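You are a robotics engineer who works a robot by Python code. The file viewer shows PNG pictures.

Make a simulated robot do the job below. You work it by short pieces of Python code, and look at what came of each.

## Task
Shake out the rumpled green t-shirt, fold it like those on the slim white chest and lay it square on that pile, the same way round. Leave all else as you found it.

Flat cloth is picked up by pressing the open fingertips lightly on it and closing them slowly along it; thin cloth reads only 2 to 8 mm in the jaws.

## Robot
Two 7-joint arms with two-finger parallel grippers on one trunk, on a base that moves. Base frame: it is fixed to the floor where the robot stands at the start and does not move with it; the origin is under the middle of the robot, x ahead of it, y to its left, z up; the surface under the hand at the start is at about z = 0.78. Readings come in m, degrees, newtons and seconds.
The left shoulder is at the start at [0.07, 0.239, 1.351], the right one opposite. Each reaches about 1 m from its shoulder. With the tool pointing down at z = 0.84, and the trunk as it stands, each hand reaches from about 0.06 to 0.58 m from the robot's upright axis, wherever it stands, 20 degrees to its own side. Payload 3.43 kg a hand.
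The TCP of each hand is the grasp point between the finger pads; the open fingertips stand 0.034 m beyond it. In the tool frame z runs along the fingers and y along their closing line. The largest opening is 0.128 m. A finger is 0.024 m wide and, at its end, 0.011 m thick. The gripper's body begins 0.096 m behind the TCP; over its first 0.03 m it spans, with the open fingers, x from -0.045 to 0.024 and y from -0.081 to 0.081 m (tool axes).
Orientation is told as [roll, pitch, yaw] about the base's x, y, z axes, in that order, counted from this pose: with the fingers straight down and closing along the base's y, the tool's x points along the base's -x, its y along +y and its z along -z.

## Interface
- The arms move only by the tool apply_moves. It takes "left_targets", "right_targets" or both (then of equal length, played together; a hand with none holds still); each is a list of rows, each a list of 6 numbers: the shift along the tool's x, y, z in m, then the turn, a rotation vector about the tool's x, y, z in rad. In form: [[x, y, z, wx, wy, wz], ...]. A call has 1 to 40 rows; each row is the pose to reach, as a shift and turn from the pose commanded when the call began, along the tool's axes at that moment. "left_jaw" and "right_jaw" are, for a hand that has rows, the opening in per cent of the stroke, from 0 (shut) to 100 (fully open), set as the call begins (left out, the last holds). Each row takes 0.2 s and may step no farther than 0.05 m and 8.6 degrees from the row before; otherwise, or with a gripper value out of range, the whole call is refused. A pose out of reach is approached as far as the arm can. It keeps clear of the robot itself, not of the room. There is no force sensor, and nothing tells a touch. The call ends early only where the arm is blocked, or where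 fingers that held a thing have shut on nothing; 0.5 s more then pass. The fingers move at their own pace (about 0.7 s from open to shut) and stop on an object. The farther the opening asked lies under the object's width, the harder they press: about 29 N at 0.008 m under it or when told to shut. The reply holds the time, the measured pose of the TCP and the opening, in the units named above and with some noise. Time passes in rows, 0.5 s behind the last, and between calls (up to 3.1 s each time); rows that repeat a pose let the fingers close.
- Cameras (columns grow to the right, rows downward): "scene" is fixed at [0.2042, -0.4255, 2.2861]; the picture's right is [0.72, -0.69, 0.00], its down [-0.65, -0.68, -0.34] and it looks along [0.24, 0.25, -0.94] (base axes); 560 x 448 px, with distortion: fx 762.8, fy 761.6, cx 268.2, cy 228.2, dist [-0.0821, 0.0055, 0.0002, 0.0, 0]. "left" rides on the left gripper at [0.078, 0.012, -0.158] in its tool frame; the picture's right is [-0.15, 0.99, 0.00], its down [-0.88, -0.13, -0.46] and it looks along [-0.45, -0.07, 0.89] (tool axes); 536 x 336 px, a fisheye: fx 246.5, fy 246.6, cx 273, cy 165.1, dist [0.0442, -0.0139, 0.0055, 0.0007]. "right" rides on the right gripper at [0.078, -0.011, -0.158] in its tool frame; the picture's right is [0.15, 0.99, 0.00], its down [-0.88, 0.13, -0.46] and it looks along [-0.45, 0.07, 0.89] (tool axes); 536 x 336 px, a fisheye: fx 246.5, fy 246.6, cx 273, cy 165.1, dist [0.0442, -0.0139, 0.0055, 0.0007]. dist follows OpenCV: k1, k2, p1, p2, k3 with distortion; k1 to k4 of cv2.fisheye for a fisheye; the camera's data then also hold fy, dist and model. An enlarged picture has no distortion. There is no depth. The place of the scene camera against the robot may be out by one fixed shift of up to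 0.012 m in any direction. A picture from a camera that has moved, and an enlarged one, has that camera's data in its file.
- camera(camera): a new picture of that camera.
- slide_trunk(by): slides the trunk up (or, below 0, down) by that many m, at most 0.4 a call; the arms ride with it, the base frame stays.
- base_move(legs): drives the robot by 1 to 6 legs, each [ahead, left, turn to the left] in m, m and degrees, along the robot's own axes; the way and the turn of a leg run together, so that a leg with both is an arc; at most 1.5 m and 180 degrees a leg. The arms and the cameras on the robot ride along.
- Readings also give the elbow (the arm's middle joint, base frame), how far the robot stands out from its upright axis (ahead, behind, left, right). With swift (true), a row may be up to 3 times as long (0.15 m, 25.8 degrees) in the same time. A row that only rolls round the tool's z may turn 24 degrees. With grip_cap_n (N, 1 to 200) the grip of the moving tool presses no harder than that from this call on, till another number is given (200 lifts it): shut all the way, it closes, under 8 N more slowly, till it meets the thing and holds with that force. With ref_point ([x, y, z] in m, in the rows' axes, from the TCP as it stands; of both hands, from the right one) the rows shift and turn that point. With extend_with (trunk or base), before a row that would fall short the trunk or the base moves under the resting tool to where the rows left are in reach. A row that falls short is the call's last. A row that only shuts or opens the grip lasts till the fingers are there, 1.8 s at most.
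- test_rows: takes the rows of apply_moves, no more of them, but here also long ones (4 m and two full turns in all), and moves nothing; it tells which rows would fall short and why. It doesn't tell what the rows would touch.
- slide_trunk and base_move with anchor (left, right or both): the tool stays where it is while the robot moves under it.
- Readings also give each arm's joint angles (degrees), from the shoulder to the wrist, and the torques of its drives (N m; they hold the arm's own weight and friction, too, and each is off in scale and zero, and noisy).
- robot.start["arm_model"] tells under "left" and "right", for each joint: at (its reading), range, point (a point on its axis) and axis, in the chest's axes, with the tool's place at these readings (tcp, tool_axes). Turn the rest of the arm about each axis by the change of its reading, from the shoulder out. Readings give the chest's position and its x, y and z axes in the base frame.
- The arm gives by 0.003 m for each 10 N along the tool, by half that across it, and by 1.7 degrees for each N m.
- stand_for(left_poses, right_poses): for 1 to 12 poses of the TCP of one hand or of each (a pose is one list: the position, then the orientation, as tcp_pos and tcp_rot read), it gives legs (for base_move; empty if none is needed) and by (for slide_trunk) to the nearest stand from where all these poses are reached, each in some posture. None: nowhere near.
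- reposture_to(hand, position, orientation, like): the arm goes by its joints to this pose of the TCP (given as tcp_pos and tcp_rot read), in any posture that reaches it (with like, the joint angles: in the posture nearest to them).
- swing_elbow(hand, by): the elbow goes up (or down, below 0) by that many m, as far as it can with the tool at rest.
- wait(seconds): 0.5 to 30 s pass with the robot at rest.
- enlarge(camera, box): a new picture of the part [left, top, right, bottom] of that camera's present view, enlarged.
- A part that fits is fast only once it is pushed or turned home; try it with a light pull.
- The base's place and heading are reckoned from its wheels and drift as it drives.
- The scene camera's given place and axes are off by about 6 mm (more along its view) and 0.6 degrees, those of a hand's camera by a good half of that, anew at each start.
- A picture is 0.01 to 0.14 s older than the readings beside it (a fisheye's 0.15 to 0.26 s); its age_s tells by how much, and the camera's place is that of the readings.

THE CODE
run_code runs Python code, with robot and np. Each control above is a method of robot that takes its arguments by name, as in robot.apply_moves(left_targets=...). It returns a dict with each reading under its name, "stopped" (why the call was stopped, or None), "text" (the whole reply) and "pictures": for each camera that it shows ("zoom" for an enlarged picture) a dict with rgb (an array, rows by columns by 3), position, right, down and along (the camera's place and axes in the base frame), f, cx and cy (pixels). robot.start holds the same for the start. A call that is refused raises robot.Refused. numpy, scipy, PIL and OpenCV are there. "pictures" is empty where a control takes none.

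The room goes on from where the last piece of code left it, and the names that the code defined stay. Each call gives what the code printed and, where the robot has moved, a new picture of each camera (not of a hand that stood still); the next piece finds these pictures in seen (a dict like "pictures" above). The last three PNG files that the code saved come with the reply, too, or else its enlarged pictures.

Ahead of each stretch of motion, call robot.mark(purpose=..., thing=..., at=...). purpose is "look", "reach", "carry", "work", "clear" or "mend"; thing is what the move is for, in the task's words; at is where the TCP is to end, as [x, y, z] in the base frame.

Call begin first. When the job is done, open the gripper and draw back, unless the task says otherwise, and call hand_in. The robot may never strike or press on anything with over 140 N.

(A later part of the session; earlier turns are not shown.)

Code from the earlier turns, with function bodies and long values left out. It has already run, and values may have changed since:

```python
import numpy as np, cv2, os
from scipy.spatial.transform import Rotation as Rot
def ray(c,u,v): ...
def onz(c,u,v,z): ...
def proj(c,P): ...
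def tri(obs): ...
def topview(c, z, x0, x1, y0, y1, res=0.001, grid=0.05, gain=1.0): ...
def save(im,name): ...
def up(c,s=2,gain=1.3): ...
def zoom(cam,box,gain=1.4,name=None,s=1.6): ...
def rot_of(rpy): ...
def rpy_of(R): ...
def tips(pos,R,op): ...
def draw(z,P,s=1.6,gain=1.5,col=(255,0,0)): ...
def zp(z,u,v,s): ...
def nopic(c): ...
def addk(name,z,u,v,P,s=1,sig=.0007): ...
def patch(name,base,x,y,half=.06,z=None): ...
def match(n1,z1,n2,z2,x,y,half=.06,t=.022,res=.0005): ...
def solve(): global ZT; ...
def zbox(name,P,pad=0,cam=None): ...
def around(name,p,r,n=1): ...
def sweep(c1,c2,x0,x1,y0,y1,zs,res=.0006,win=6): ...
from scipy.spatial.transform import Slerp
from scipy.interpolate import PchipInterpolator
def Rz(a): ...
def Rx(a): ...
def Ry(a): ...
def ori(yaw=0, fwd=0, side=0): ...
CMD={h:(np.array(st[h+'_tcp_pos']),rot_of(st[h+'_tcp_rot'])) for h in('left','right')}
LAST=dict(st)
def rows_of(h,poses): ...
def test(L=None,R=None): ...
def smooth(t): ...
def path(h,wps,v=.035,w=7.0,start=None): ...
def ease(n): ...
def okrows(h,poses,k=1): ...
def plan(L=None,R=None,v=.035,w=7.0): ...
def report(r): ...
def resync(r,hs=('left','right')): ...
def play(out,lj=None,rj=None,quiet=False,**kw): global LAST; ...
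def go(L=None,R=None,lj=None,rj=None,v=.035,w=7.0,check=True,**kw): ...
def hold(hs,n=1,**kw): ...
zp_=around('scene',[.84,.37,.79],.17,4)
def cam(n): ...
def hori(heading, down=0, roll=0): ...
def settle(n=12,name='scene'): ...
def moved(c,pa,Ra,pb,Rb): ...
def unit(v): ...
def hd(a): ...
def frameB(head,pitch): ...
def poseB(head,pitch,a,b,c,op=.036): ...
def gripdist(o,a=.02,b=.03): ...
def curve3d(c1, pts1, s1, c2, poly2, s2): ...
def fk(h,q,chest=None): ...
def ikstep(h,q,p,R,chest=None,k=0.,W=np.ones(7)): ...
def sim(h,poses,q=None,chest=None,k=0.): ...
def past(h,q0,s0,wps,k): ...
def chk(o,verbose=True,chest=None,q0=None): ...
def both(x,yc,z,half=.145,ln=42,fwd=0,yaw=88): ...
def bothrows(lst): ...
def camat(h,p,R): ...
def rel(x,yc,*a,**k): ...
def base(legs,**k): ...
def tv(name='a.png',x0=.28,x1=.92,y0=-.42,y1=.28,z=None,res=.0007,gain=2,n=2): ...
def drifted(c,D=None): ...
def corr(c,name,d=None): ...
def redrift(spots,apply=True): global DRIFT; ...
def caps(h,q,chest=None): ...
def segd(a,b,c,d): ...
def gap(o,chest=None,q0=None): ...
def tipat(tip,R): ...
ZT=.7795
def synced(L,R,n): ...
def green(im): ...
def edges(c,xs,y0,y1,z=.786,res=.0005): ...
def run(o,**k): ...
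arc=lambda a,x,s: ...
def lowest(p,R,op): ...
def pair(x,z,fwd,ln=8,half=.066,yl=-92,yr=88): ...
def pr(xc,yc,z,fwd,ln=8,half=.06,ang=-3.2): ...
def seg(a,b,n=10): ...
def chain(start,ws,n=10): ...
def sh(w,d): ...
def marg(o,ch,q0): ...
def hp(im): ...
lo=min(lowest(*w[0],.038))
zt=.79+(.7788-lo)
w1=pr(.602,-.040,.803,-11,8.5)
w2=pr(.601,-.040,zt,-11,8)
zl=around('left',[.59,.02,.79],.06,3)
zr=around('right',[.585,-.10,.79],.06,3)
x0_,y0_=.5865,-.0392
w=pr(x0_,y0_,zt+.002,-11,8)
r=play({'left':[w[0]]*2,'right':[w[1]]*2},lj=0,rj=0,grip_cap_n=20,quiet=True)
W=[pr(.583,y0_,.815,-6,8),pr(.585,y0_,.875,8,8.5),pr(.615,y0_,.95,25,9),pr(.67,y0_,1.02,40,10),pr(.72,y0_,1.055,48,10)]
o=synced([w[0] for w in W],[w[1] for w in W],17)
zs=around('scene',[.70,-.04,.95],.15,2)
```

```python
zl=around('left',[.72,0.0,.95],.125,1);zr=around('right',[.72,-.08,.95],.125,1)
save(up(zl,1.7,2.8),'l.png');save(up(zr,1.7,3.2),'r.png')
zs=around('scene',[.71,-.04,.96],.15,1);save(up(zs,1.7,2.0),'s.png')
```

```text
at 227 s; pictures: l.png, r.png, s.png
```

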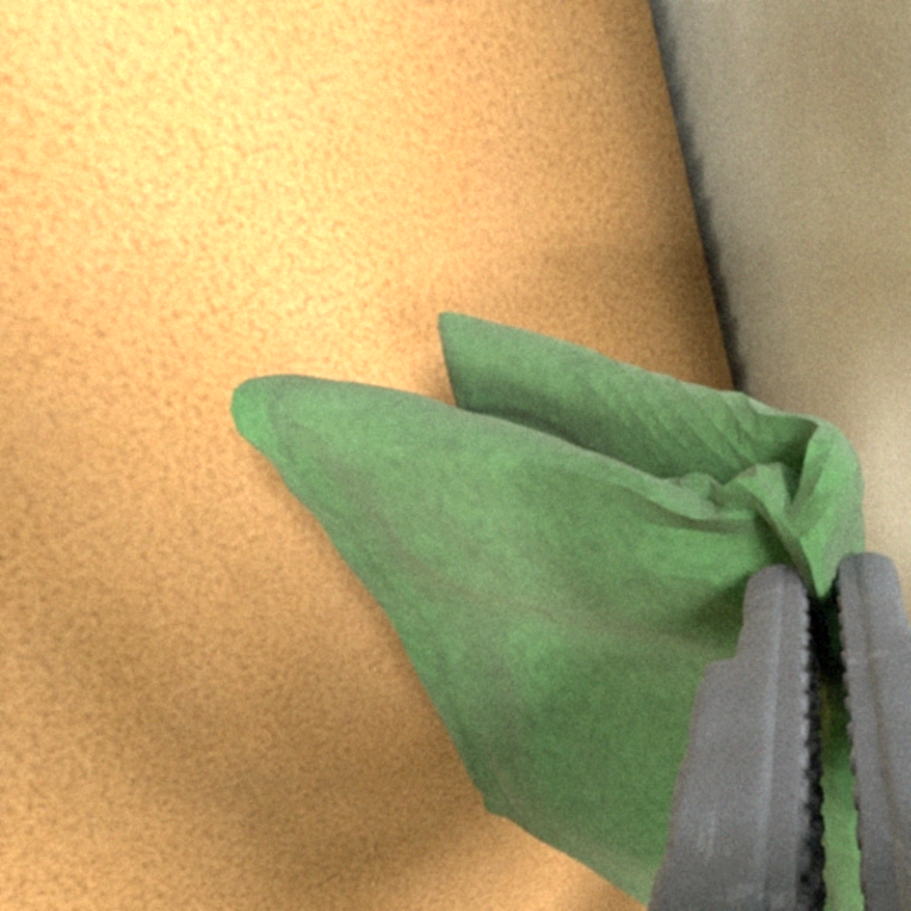

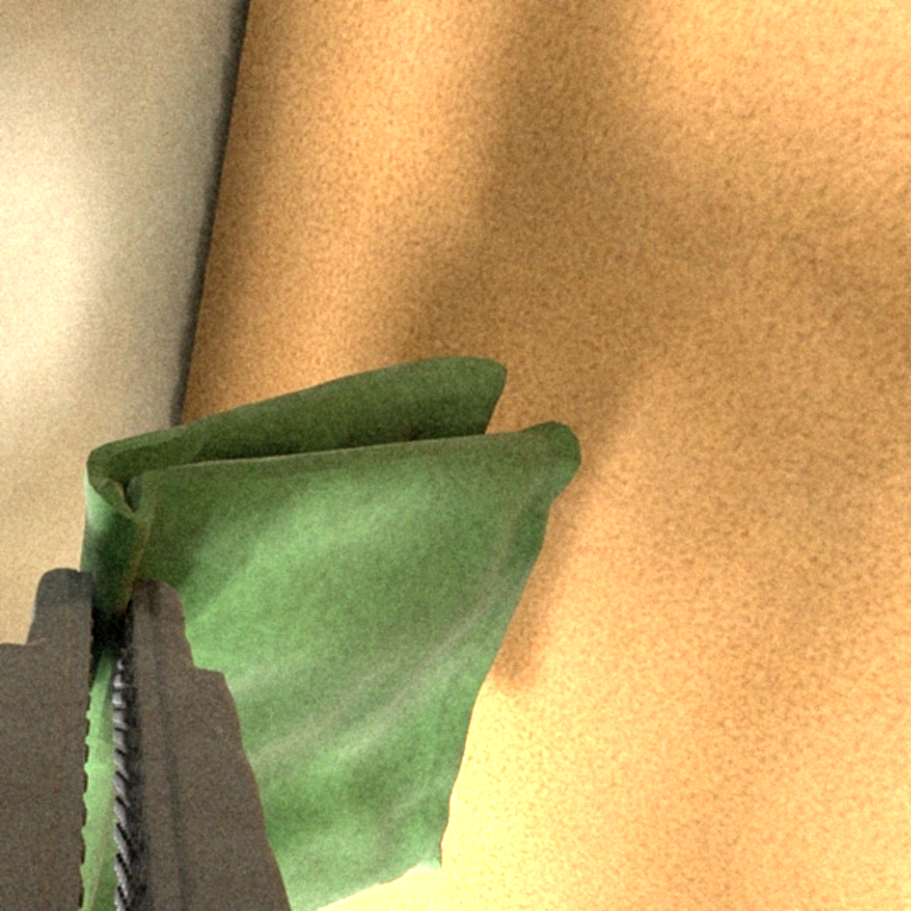

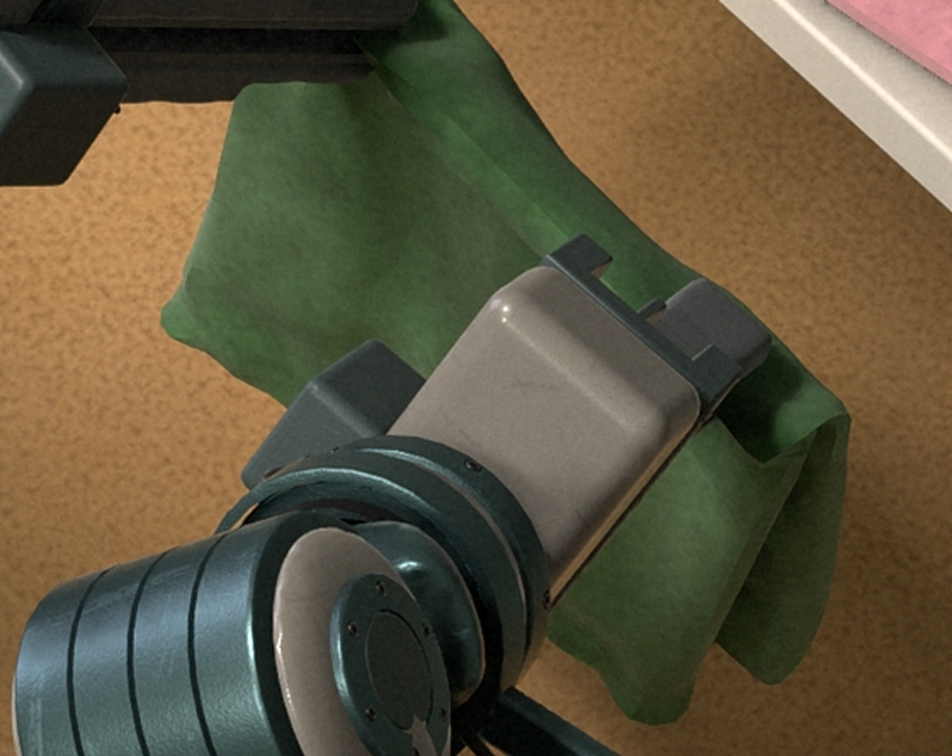

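```python
print('hemL',tri([zp(zl,232,405,1.7),zp(zs,163,322,1.7),zp(zr,441,866,1.7)]))
print('hemR',tri([zp(zr,578,455,1.7),zp(zs,655,722,1.7),zp(zl,487,808,1.7)]))
print('shR',tri([zp(zr,505,372,1.7),zp(zs,778,683,1.7)]))
print('noseR',tri([zp(zr,90,455,1.7),zp(zs,848,415,1.7)]))
def onx(c,u,v,x,ax=0):
    d=ray(c,u,v);return (c['position']+d*(x-c['position'][ax])/d[ax]).round(4)
print('shL',onx(*zp(zl,440,315,1.7),.06,1),onx(*zp(zl,440,315,1.7),.05,1))
cl=cam('left');cr=cam('right')
save(up(cl,2,2.4),'l.png');save(up(cr,2,2.8),'r.png')
print(robot.camera(camera='left')['text'][:600])
```

```text
hemL (array([0.695 , 0.0546, 0.8695]), array([0.0012, 0.0005, 0.0017]))
hemR (array([ 0.7055, -0.1169,  0.8667]), array([0.003 , 0.0032, 0.0004]))
shR (array([ 0.7414, -0.1314,  0.8579]), array([0.0021, 0.0021]))
noseR (array([ 0.7302, -0.134 ,  1.0515]), array([0.0016, 0.0016]))
shL [0.7527 0.06   0.8949] [0.7719 0.05   0.8578]
taken
at 227 s; pictures: l.png, r.png
```

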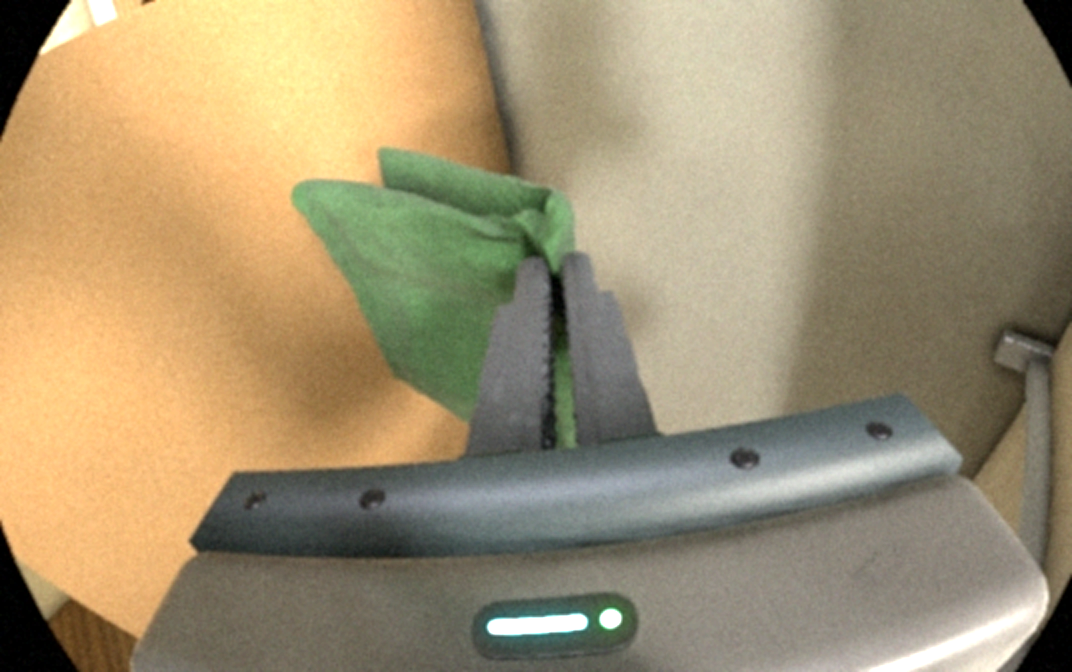

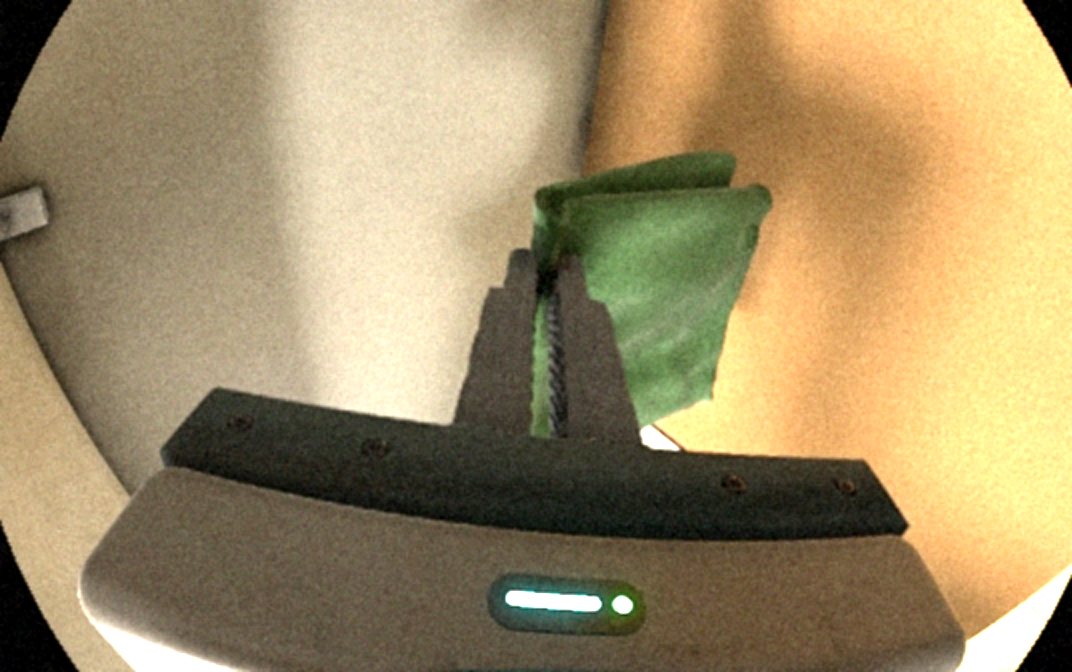

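```python
print('bracket',tri([zp(cl,1000,345,2),zp(cr,45,207,2)]))
S=robot.start['pictures']
save(np.hstack([up(S['left'],1.4,1.8),up(S['right'],1.4,1.8)]),'l.png')
q=tv('a.png',x0=.62,x1=.98,y0=.17,y1=.53,z=.823,res=.0005,gain=2,n=3)
zpile0=around('scene',[.81,.35,.82],.14,4);save(up(zpile0,1.8,2.0),'s.png')
```

```text
bracket (array([ 0.9607, -0.1093,  1.2768]), array([0.0004, 0.0004]))
at 227 s; pictures: l.png, a.png, s.png
```

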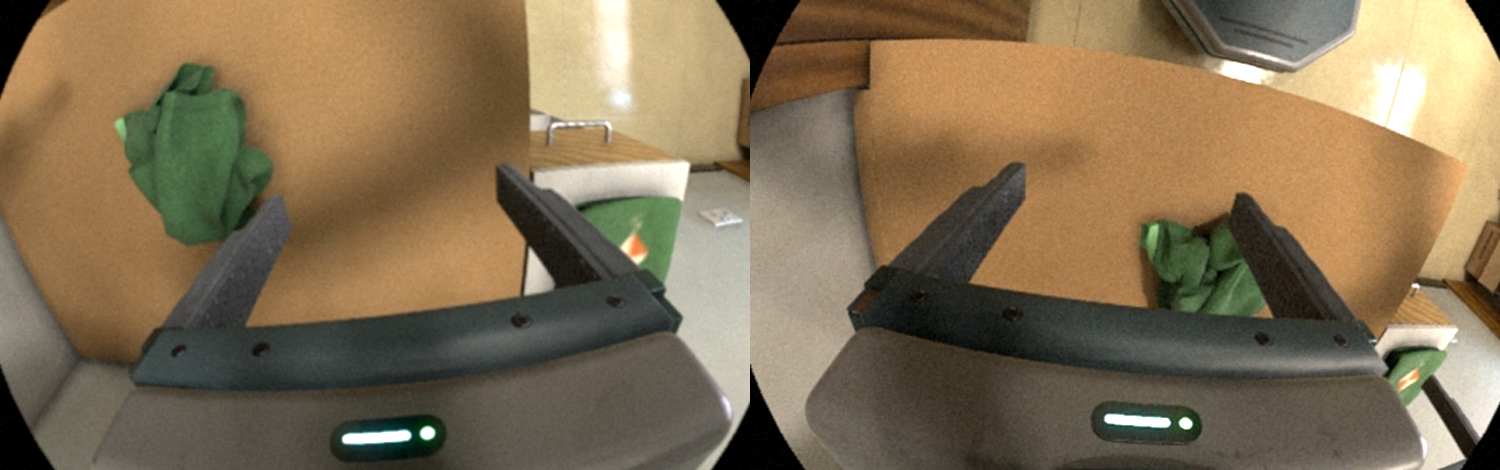

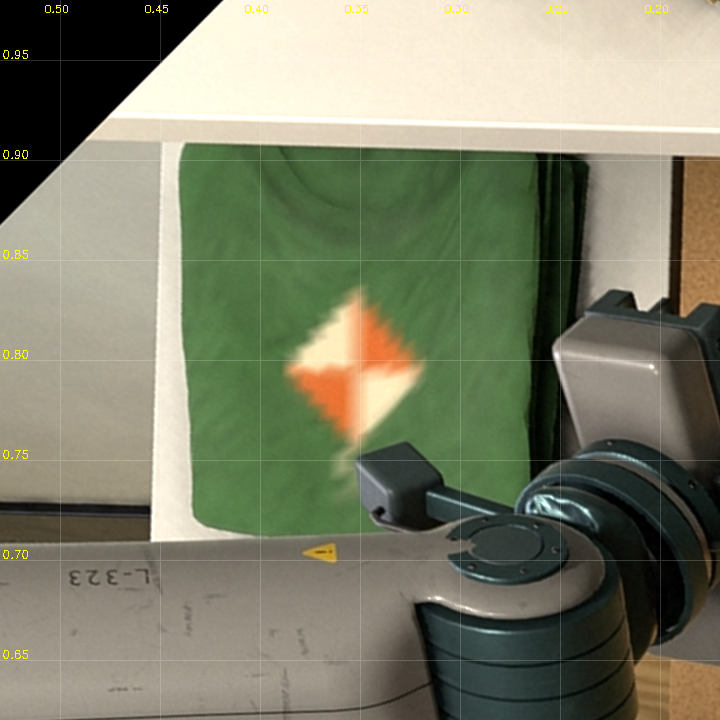

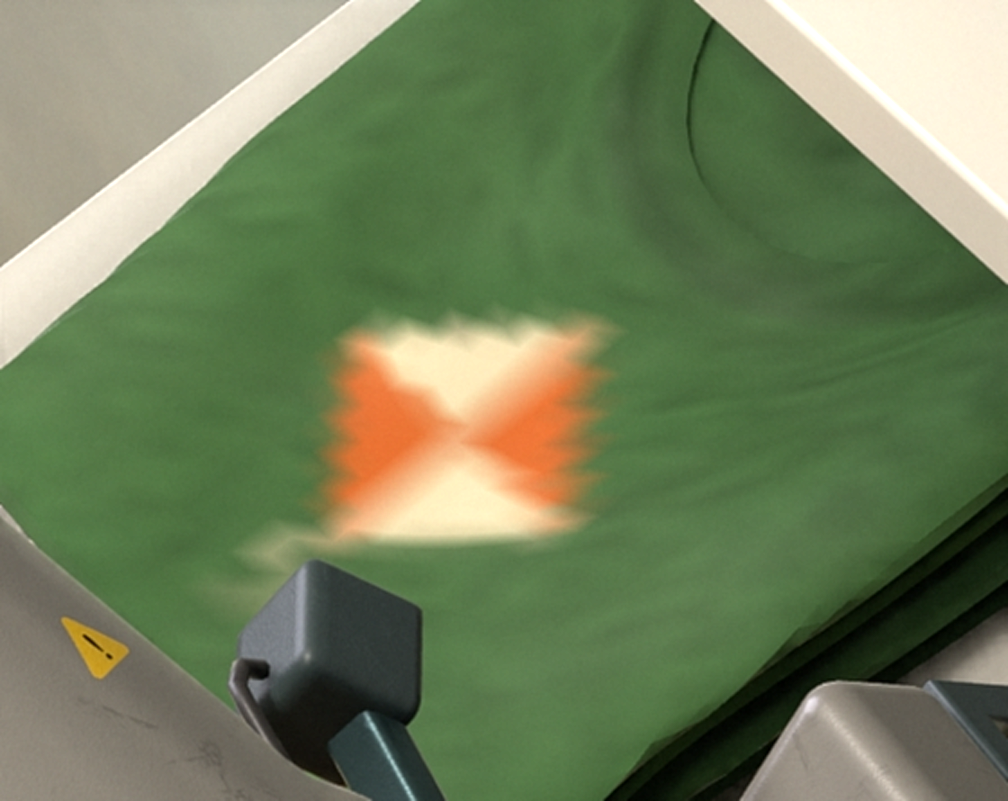

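```python
robot.mark(purpose='carry',thing='green t-shirt',at=[.705,.35,.865])
h=np.radians(LAST['robot x, y, heading'][2]);d=np.array([-.005,.388])
base([[float(d[0]*np.cos(h)+d[1]*np.sin(h)),float(-d[0]*np.sin(h)+d[1]*np.cos(h)),0]])
```

```text
left [0.6971, 0.4087, 1.0771] [48.3, -6.9, -101.4] open 0.0059 err [0. 0. 0.] 0.0 elbow [0.442, 0.77, 1.351] q [102.7, 15.7, -112.8, 100.5, 45.3, -56.8, 8.9] tq [31.44, 2.44, 8.47, -1.28, -0.63, 0.31, -0.52]
right [0.6877, 0.2769, 1.0771] [-48.4, -6.5, 93.4] open 0.0067 err [0. 0. 0.] 0.0 elbow [0.349, -0.021, 1.107] q [60.3, 35.3, -54.3, 112.4, -146.4, 83.5, 148.5] tq [22.86, 2.51, 10.52, 3.57, -0.94, -0.43, -0.16]
t 229.5 stopped None out [0.78, 0.3, 0.4, 0.55] chest [-0.038, 0.4466, 1.271] base [-0.0463, 0.4477, -0.4]
at 230 s; pictures: scene, right, left
```

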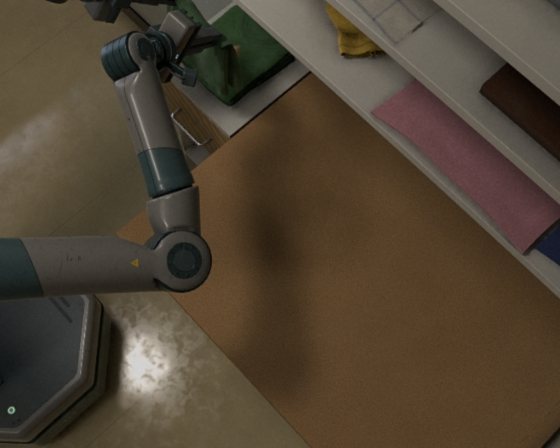

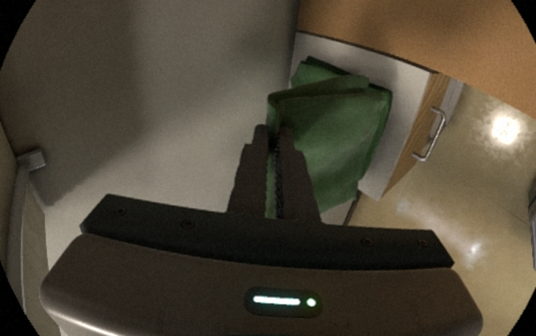

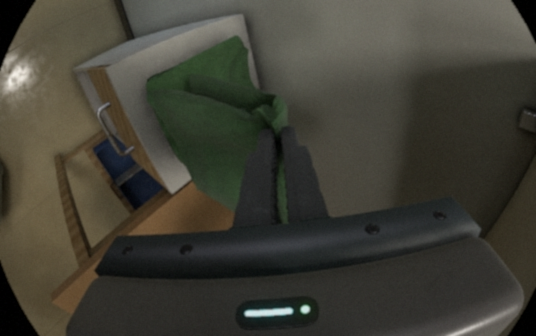

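```python
M=redrift([(.70,.14,'right'),(.80,.14,'right'),(.60,.15,'right'),(.88,.14,'right'),(.52,.15,'right')])
cl=cam('left');cr=cam('right')
zl=around('left',[.81,.37,.82],.15,2);zr=around('right',[.81,.32,.82],.15,2)
save(up(zl,1.8,2.6),'l.png');save(up(zr,1.8,2.8),'r.png')
print('bracket',tri([(cl,519,119),(cr,46,158)]))
```

```text
0.7 0.14 right 0.93 [-1.5  1.5  0. ]
0.8 0.14 right 0.92 [-1.5  2.   0. ]
0.6 0.15 right 0.91 [-1.5  0.5  0. ]
0.88 0.14 right 0.42 [-1.5  3.   0. ]
0.52 0.15 right 0.17 [22.  -2.5  0. ]
drift [0.0024 0.0064 0.1288] res [ 0.  -0.2  0.  -0.2 -0.   0.4  0.5]
bracket (array([0.9624, 0.3579, 1.2723]), array([0.0004, 0.0004]))
at 230 s; pictures: l.png, r.png
```

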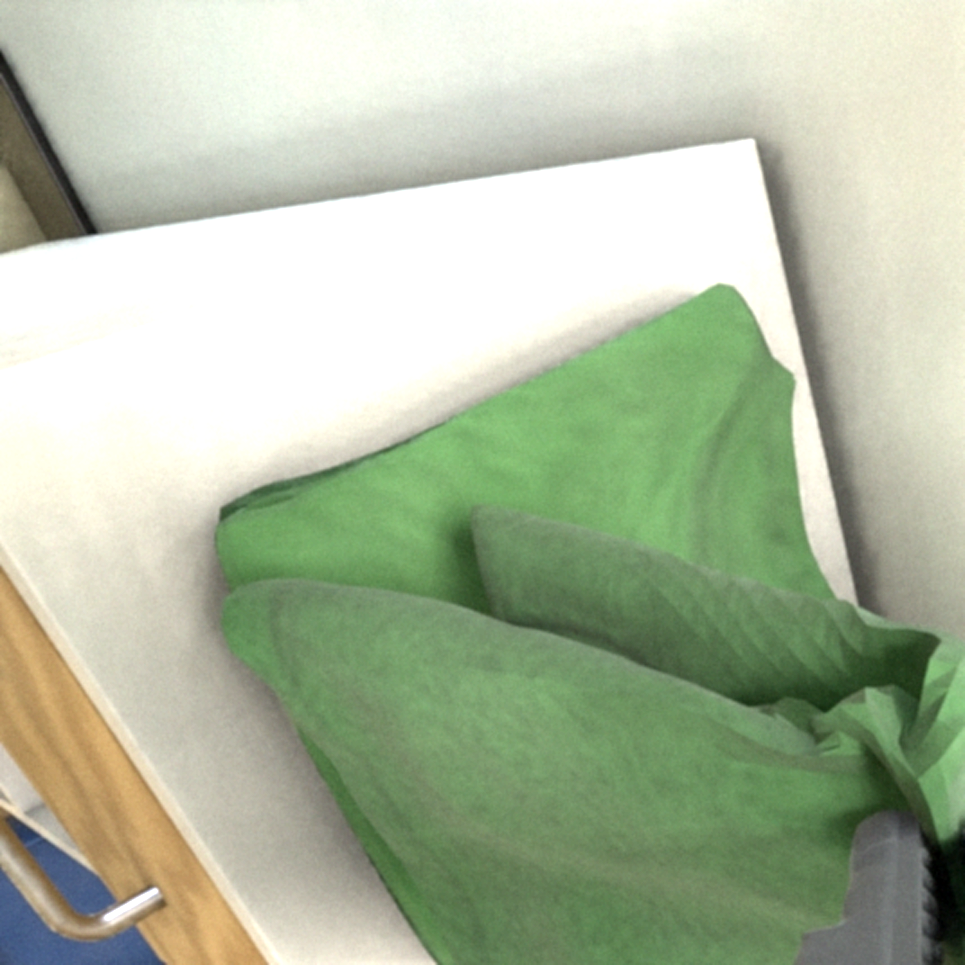

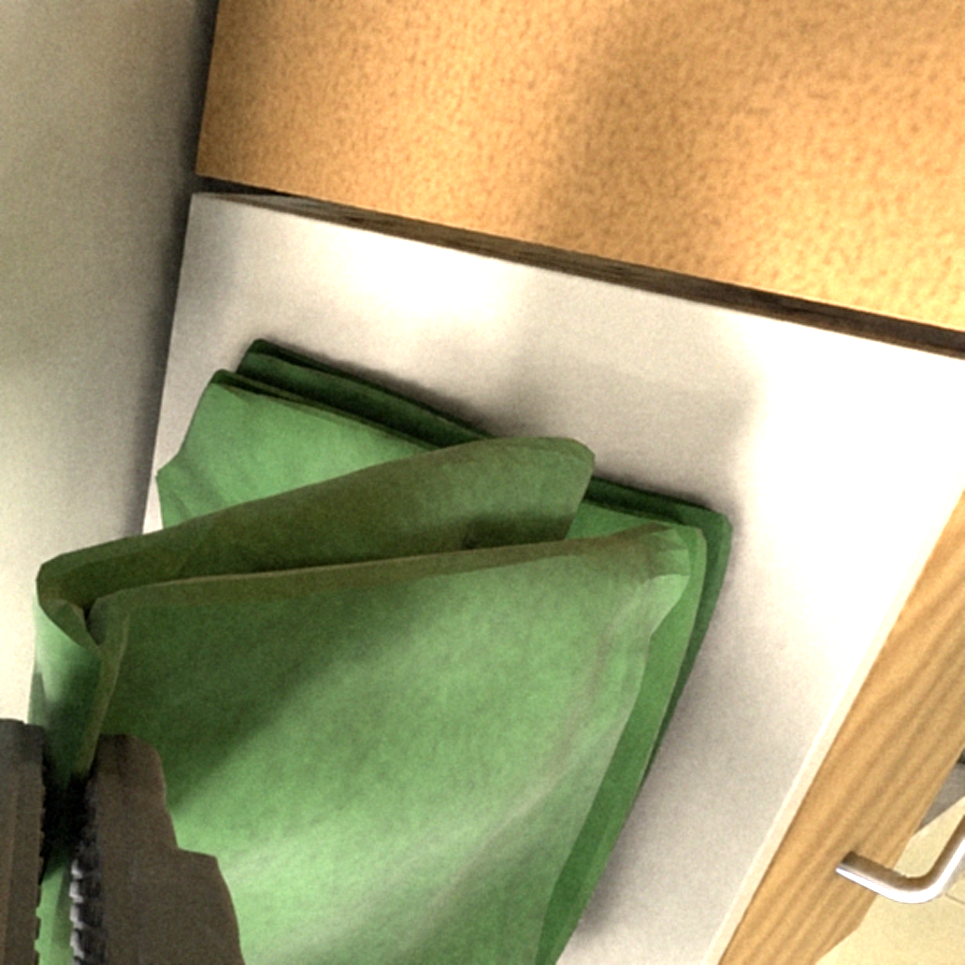

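```python
zs=around('scene',[.81,.33,.82],.13,3);save(up(zs,1.7,2.2),'s.png')
ims=[topview(z,.823,.66,.98,.20,.50,.0006,.02,g) for z,g in((zl,2.0),(zr,2.2),(zs,2.2))]
save(np.hstack(ims),'a.png')
for n,(u,v) in dict(farL=(725,285),tipL=(795,378),nearL=(217,535),nearE=(430,960)).items(): print(n,[onz(*zp(zl,u,v,1.8),z).round(3).tolist() for z in(.815,.823)])
for n,(u,v) in dict(farR=(218,375),tipR=(156,475),nearR=(703,535),nearRlow=(729,522),farRlow=(258,340),nearE=(560,955)).items(): print(n,[onz(*zp(zr,u,v,1.8),z).round(3).tolist() for z in(.80,.815,.823)])
print('chest far R corner',[onz(*zp(zr,193,194,1.8),z).round(3).tolist() for z in(.78,.79)],'table corner',onz(*zp(zr,197,174,1.8),ZT))
print(type(zp_),zp_.keys())
```

```text
farL [[0.908, 0.445, 0.815], [0.901, 0.447, 0.823]]
tipL [[0.928, 0.409, 0.815], [0.921, 0.412, 0.823]]
nearL [[0.719, 0.437, 0.815], [0.716, 0.439, 0.823]]
nearE [[0.711, 0.298, 0.815], [0.709, 0.302, 0.823]]
farR [[0.917, 0.268, 0.8], [0.903, 0.265, 0.815], [0.896, 0.263, 0.823]]
tipR [[0.942, 0.312, 0.8], [0.927, 0.306, 0.815], [0.92, 0.304, 0.823]]
nearR [[0.724, 0.272, 0.8], [0.718, 0.269, 0.815], [0.715, 0.267, 0.823]]
nearRlow [[0.718, 0.267, 0.8], [0.713, 0.264, 0.815], [0.71, 0.262, 0.823]]
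farRlow [[0.9, 0.253, 0.8], [0.888, 0.25, 0.815], [0.881, 0.249, 0.823]]
nearE [[0.717, 0.418, 0.8], [0.712, 0.408, 0.815], [0.709, 0.403, 0.823]]
chest far R corner [[0.961, 0.214, 0.78], [0.952, 0.213, 0.79]] table corner [0.96084406 0.20703504 0.7795    ]
<class 'dict'> dict_keys(['position', 'right', 'down', 'along', 'f', 'cx', 'cy', 'age_s', 'rgb'])
at 230 s; pictures: s.png, a.png
```

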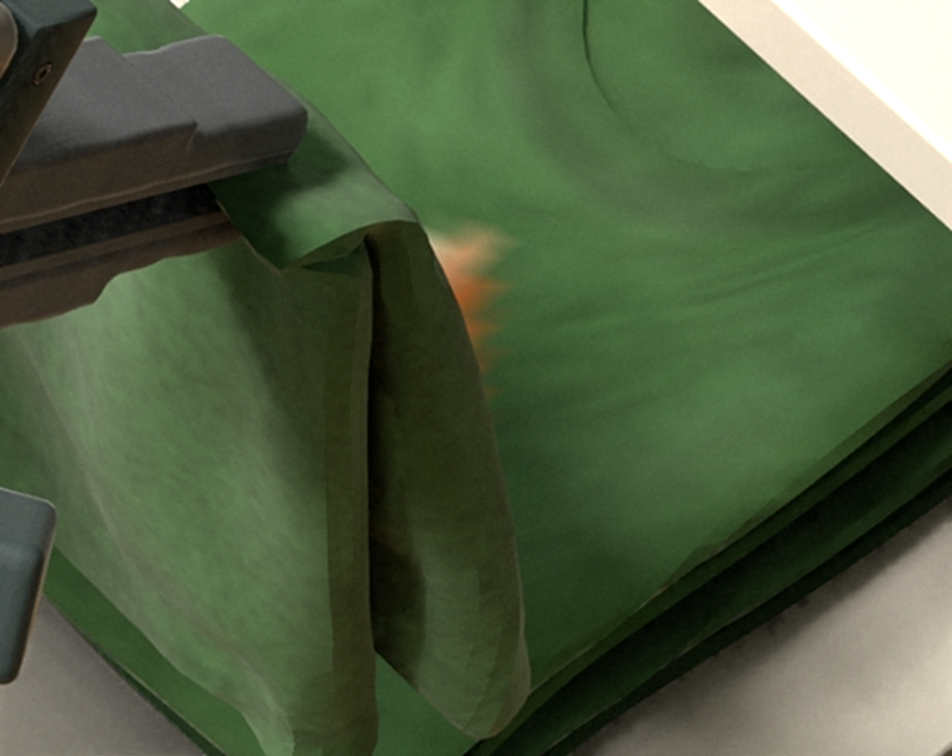

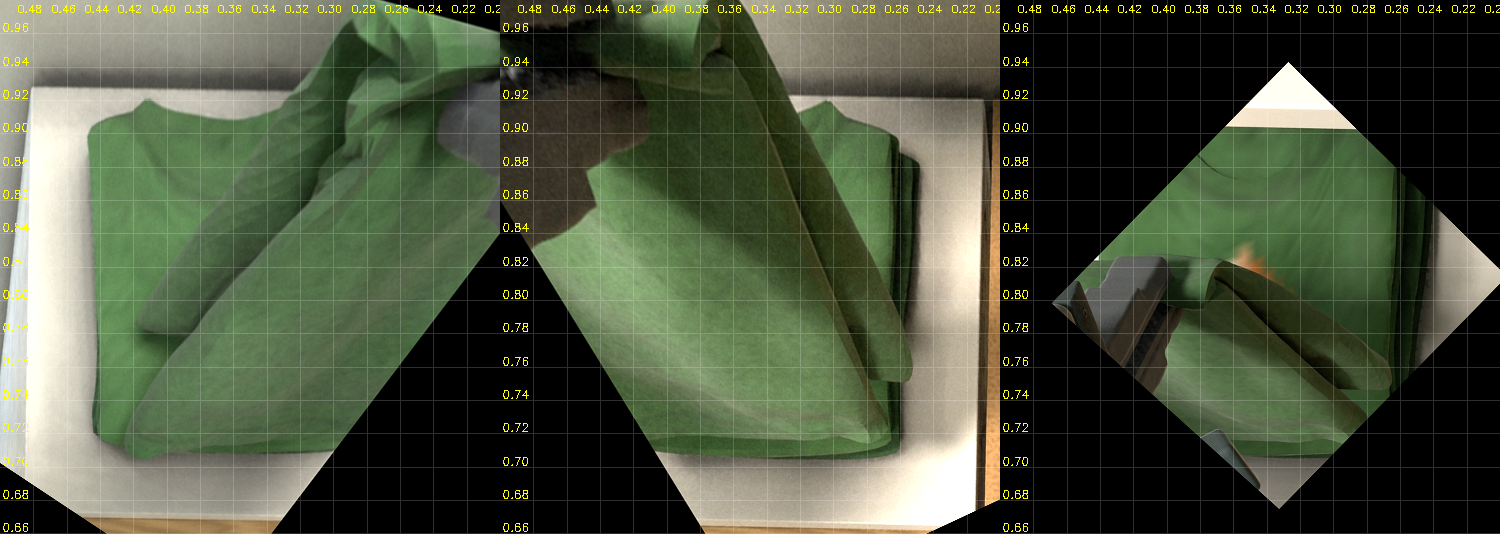

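```python
tl=CMD['left'][0]+.034*CMD['left'][1][:,2];tr=CMD['right'][0]+.034*CMD['right'][1][:,2];print(tl,tr,np.linalg.norm(tl-tr))
def pq(x,z,fwd,lnl=10,lnr=10,yc=.354,ang=.5):
    yc=yc+(x-.815)*np.tan(np.radians(ang))
    return pr(x,yc,z,fwd,lnl,ang=ang)[0],pr(x,yc,z,fwd,lnr,ang=ang)[1]
ch=np.array(LAST['chest position']);qn={h:LAST[h+'_joint angles'] for h in('left','right')}
for f1,f2,lnr in[(55,48,10),(55,48,14),(55,52,16),(52,45,12)]:
    w0=(CMD['left'],CMD['right'])
    q,s=marg(chain(w0,[pq(.932,1.047,f1,10,lnr)]),ch,qn);print(f1,f2,lnr,s)
    ws=[pq(.93,1.012,f1,10,lnr),pq(.86,.982,f1,10,lnr),pq(.785,.915,(f1+f2)/2,10,lnr),pq(.72,.846,f2,10,lnr)]
    q2,s=marg(chain(pq(.932,1.047,f1,10,lnr),ws,5),ch,q);print('   ',s,q2['right'].round())
    q3,s=marg(chain(ws[-1],[pq(.68,.86,f2-3,10,lnr),pq(.66,.92,30,10,lnr)],5),ch,q2);print('   ',s,q3['right'].round())
```

```text
[0.72144779 0.4010187  1.05464598] [0.71292883 0.28095877 1.05467161] 0.12036179517493695
55 48 10 l m24(j2) e0.000 Ez1.34 Ex0.46 Ey0.76 | r m17(j5) e0.000 Ez1.14 Ex0.42 Ey-0.01
    l m23(j2) e0.000 Ez1.28 Ex0.46 Ey0.74 | r m4(j5) e0.000 Ez1.14 Ex0.42 Ey-0.00 [  42.   33.  -58.   98. -160.   58.  144.]
    l m30(j3) e0.000 Ez1.28 Ex0.45 Ey0.76 | r m4(j5) e0.000 Ez1.06 Ex0.33 Ey-0.02 [  52.   35.  -55.  106. -136.   82.  143.]
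55 48 14 l m24(j2) e0.000 Ez1.34 Ex0.46 Ey0.76 | r m18(j5) e0.000 Ez1.14 Ex0.42 Ey-0.01
    l m23(j2) e0.000 Ez1.28 Ex0.46 Ey0.74 | r m8(j5) e0.000 Ez1.14 Ex0.42 Ey-0.01 [  41.   34.  -56.   97. -156.   54.  140.]
    l m30(j3) e0.000 Ez1.28 Ex0.45 Ey0.76 | r m9(j5) e0.000 Ez1.06 Ex0.32 Ey-0.03 [  51.   37.  -54.  106. -132.   78.  141.]
55 52 16 l m24(j2) e0.000 Ez1.34 Ex0.46 Ey0.76 | r m18(j5) e0.000 Ez1.14 Ex0.42 Ey-0.02
    l m23(j2) e0.000 Ez1.28 Ex0.46 Ey0.74 | r m5(j5) e0.000 Ez1.14 Ex0.42 Ey-0.01 [  38.   35.  -54.   98. -159.   48.  139.]
    l m29(j3) e0.000 Ez1.28 Ex0.45 Ey0.76 | r m5(j5) e0.000 Ez1.06 Ex0.32 Ey-0.04 [  51.   37.  -53.  105. -131.   76.  139.]
52 45 12 l m23(j2) e0.000 Ez1.34 Ex0.46 Ey0.76 | r m18(j5) e0.000 Ez1.15 Ex0.42 Ey-0.01
    l m22(j2) e0.000 Ez1.28 Ex0.46 Ey0.74 | r m10(j5) e0.000 Ez1.15 Ex0.42 Ey-0.01 [  44.   34.  -57.   97. -154.   58.  141.]
    l m29(j3) e0.000 Ez1.29 Ex0.45 Ey0.76 | r m10(j5) e0.000 Ez1.07 Ex0.33 Ey-0.02 [  52.   36.  -55.  106. -134.   79.  142.]
at 230 s; pictures: none, as the robot has not moved
```

```python
robot.mark(purpose='carry',thing='green t-shirt',at=[.70,.353,.868])
def smooth(W,n):
    # minimum-jerk timing along waypoints spaced by length
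    o={}
    P0=[(CMD['left'][0]+CMD['right'][0])/2]+[(w[0][0]+w[1][0])/2 for w in W]
    t=np.r_[0,np.cumsum([max(np.linalg.norm(b-a),1e-3) for a,b in zip(P0,P0[1:])])];t/=t[-1]
    u=np.linspace(0,1,n+1)[1:];s=u-np.sin(2*np.pi*u)/(2*np.pi)*.85
    for i,h in enumerate(('left','right')):
        P=[CMD[h]]+[w[i] for w in W]
        fp=PchipInterpolator(t,np.array([p for p,_ in P]));fr=Slerp(t,Rot.from_matrix([q for _,q in P]))
        o[h]=[(fp(k),fr(min(k,1)).as_matrix()) for k in s]
        assert okrows(h,o[h]),h
    return o
o=smooth([pq(.83,1.056,52,10,11,yc=.350,ang=-1.5),pq(.926,1.044,55,10,12)],12)
run(o)
```

```text
left n 12 elbow y 0.669 0.767 xmax 0.46 zmin 1.28 end [0.46 0.67 1.28] wrist [0.71 0.46 1.2 ] q [  93.    2. -115.   50.   56.  -35.  -15.] margin [ 68.  25.  32.  46. 108.  59. 157.] err 0.0
right n 12 elbow y -0.02 0.082 xmax 0.42 zmin 1.11 end [0.42 0.08 1.14] wrist [0.71 0.24 1.2 ] q [  68.   21.  -56.   63. -139.   49.  121.] margin [102.  44.  91.  33.  18.  33.  24.] err 0.0
gap 0.07
left [0.8978, 0.4203, 1.0643] [55.3, -5.6, -98.0] open 0.0059 err [-0.2 -0.3  1.1] 0.3 elbow [0.457, 0.68, 1.287] q [93.8, 3.6, -113.4, 53.9, 53.5, -36.6, -13.7] tq [37.4, 2.29, 6.48, -2.12, -0.36, 0.56, -0.53]
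right [0.899, 0.2874, 1.063] [-55.6, -6.9, 100.3] open 0.0067 err [-0.3 -0.3 -0.1] 0.1 elbow [0.412, 0.08, 1.136] q [68.2, 20.4, -54.6, 64.4, -140.8, 50.8, 121.4] tq [30.98, 0.31, 9.13, 5.01, -0.63, -0.93, -0.15]
t 234.1 stopped None out [0.98, 0.3, 0.32, 0.45] chest [-0.0368, 0.446, 1.2709] base [-0.0463, 0.4477, -0.4]
at 234 s; pictures: scene, right, left
```

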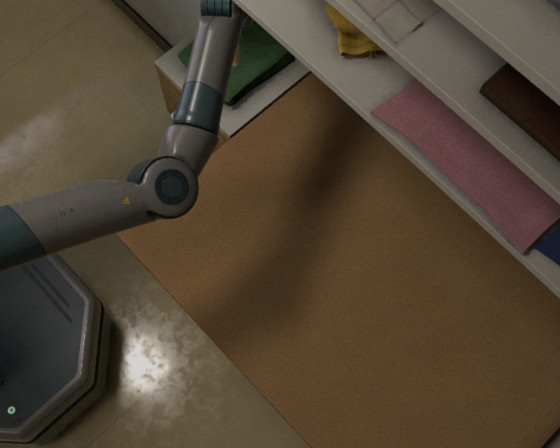

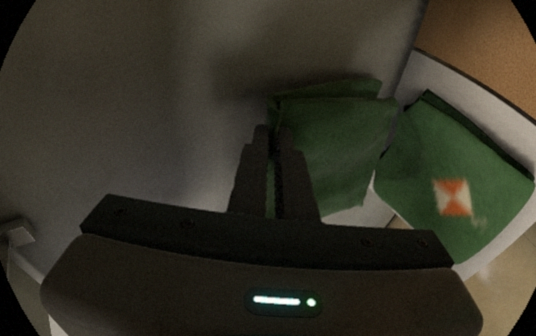

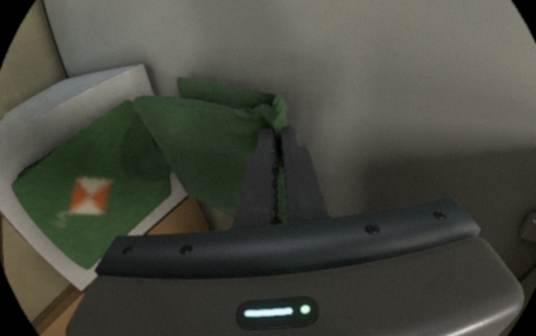

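```python
zl=around('left',[.88,.36,.85],.125,3);zr=around('right',[.88,.35,.85],.125,3)
save(up(zl,1.8,2.6),'l.png');save(up(zr,1.8,3.0),'r.png')
zlp=around('left',[.815,.355,.823],.125,3);zrp=around('right',[.815,.355,.823],.125,3)
ims=[topview(z,.823,.68,.96,.23,.48,.0004,.02,g) for z,g in((zlp,2.6),(zrp,2.8))]
save(np.hstack(ims),'a.png')
```

```text
at 234 s; pictures: l.png, r.png, a.png
```

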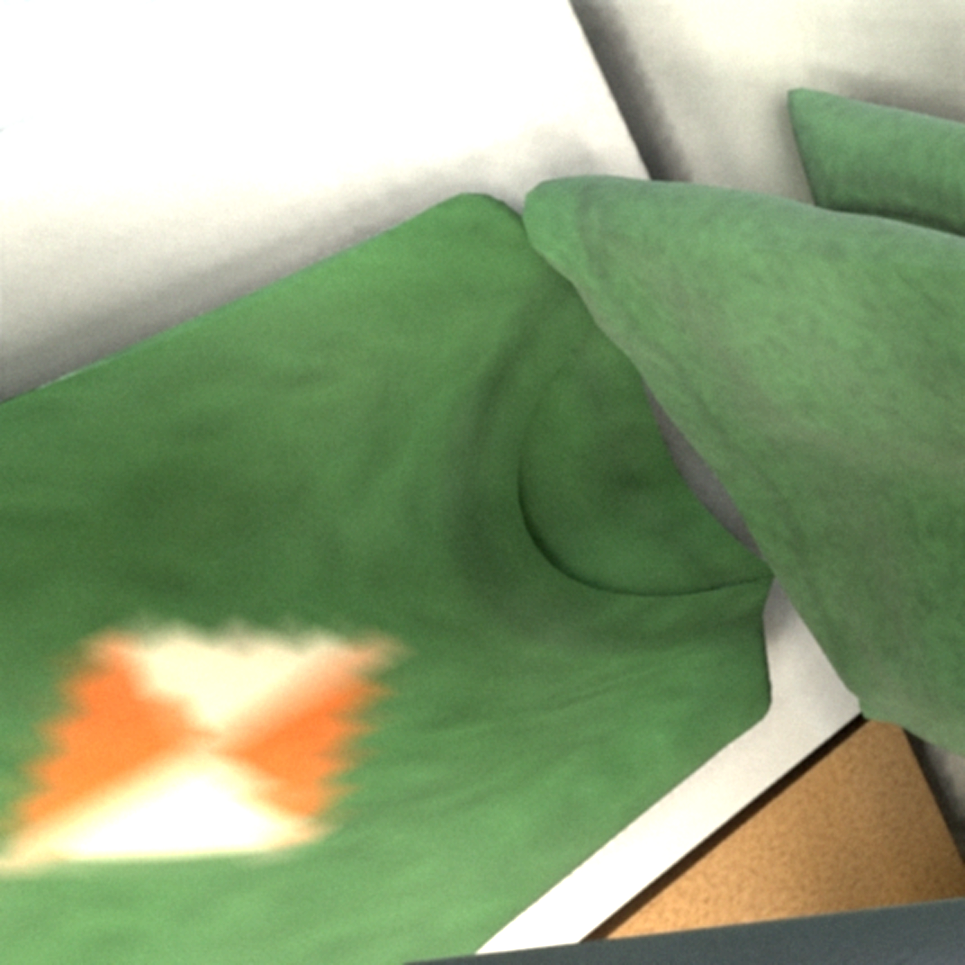

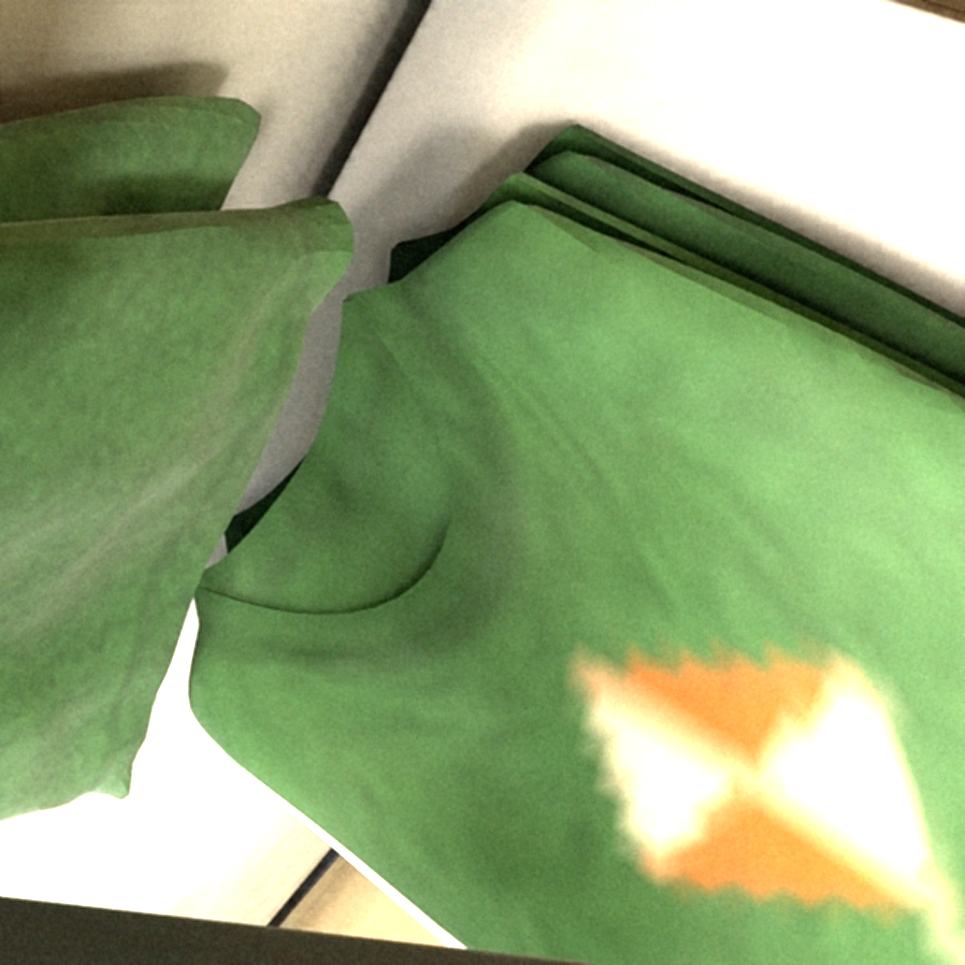

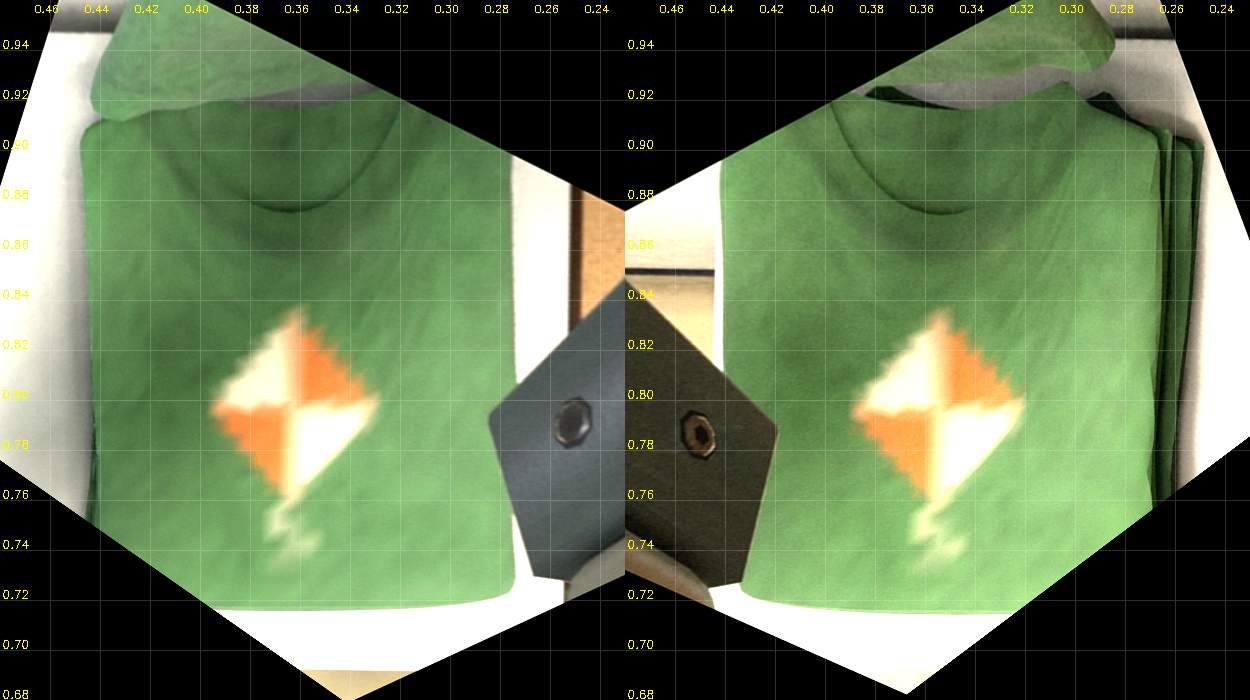

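```python
print('kite',tri([zp(zl,208,745,1.8),zp(zr,752,779,1.8)]))
print('neck',tri([zp(zl,548,558,1.8),zp(zr,405,588,1.8)]))
print('hemL',tri([zp(zl,524,215,1.8),zp(zr,127,797,1.8)]))
print('hemR',tri([zp(zl,860,712,1.8),zp(zr,353,250,1.8)]))
print('tipR',tri([zp(zl,775,578,1.8),zp(zr,343,299,1.8)]))
print('cornerR',tri([zp(zl,770,712,1.8),zp(zr,510,202,1.8)]))
print('cornerL',tri([zp(zl,475,193,1.8),zp(zr,192,712,1.8)]))
print('chest corner R',onz(*zp(zl,862,712,1.8),.78))
for z in(.815,):
    ims=[topview(c,z,.68,.96,.23,.48,.0004,.02,g) for c,g in((zlp,2.6),(zrp,2.8))]
    save(np.hstack(ims),'a.png')
print('shR',onx(*zp(zr,258,118,1.8),.262,1),'shL',onx(*zp(zl,790,92,1.8),.447,1))
```

```text
kite (array([0.7964, 0.359 , 0.8139]), array([0.0008, 0.0008]))
neck (array([0.8754, 0.3608, 0.8259]), array([0.0001, 0.0001]))
hemL (array([0.8974, 0.4485, 0.862 ]), array([0.0011, 0.0011]))
hemR (array([0.9168, 0.2806, 0.8586]), array([0.0001, 0.0001]))
tipR (array([0.932 , 0.3082, 0.8131]), array([0.0002, 0.0002]))
cornerR (array([0.9081, 0.2699, 0.8158]), array([0.0006, 0.0006]))
cornerL (array([0.9094, 0.4452, 0.8144]), array([0.0002, 0.0002]))
chest corner R [0.95229262 0.21529291 0.78      ]
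shR [0.9484 0.262  0.865 ] shL [0.9817 0.447  0.8451]
at 234 s; pictures: a.png
```

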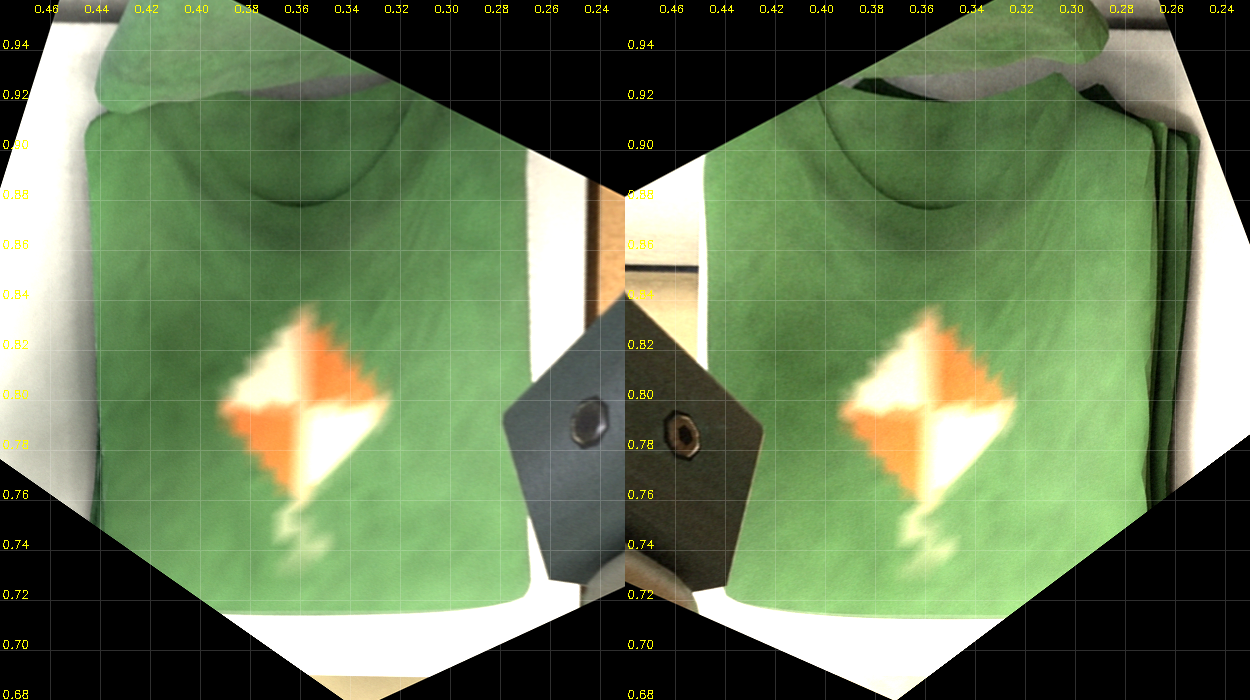

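```python
robot.mark(purpose='carry',thing='green t-shirt',at=[.70,.354,.865])
XZ=[(.928,1.040),(.932,1.031),(.936,1.020),(.938,1.010),(.938,1.003),(.933,.999),(.916,.994),(.893,.986),(.870,.973),(.852,.961),(.843,.954)]
W=[pq(x,z,55,10,12,yc=.3545,ang=.2) for x,z in XZ]
o={'left':[w[0] for w in W],'right':[w[1] for w in W]}
run(o)
zl=around('left',[.87,.38,.85],.115,2);zr=around('right',[.87,.33,.85],.115,2)
save(up(zl,1.7,2.6),'l.png');save(up(zr,1.7,3.0),'r.png')
```

```text
left n 11 elbow y 0.651 0.72 xmax 0.46 zmin 1.24 end [0.46 0.72 1.24] wrist [0.62 0.46 1.11] q [  88.    8. -115.   72.   31.  -45.    8.] margin [ 78.  22.  32.  41. 108.  70. 153.] err 0.0
right n 11 elbow y 0.035 0.098 xmax 0.42 zmin 1.06 end [0.36 0.04 1.06] wrist [0.63 0.24 1.11] q [  55.   27.  -54.   82. -152.   52.  133.] margin [102.  41.  92.  55.  12.  63.  39.] err 0.0
gap 0.07
left [0.814, 0.4196, 0.9742] [55.3, -5.6, -97.9] open 0.0059 err [-1.3 -0.8  1. ] 0.2 elbow [0.455, 0.724, 1.246] q [88.4, 9.5, -114.4, 74.3, 30.5, -46.5, 8.8] tq [34.94, 1.36, 8.44, -1.19, -0.32, 0.29, -0.55]
right [0.8152, 0.2869, 0.974] [-55.6, -6.9, 100.3] open 0.0067 err [-0.8 -0.5  0.9] 0.2 elbow [0.357, 0.031, 1.064] q [55.4, 27.4, -55.4, 83.1, -152.2, 52.0, 133.7] tq [26.91, 2.62, 9.93, 5.18, -0.58, -0.74, -0.29]
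t 237.3 stopped None out [0.9, 0.3, 0.36, 0.5] chest [-0.0374, 0.446, 1.2712] base [-0.0463, 0.4477, -0.4]
at 238 s; pictures: scene, right, left, l.png, r.png
```

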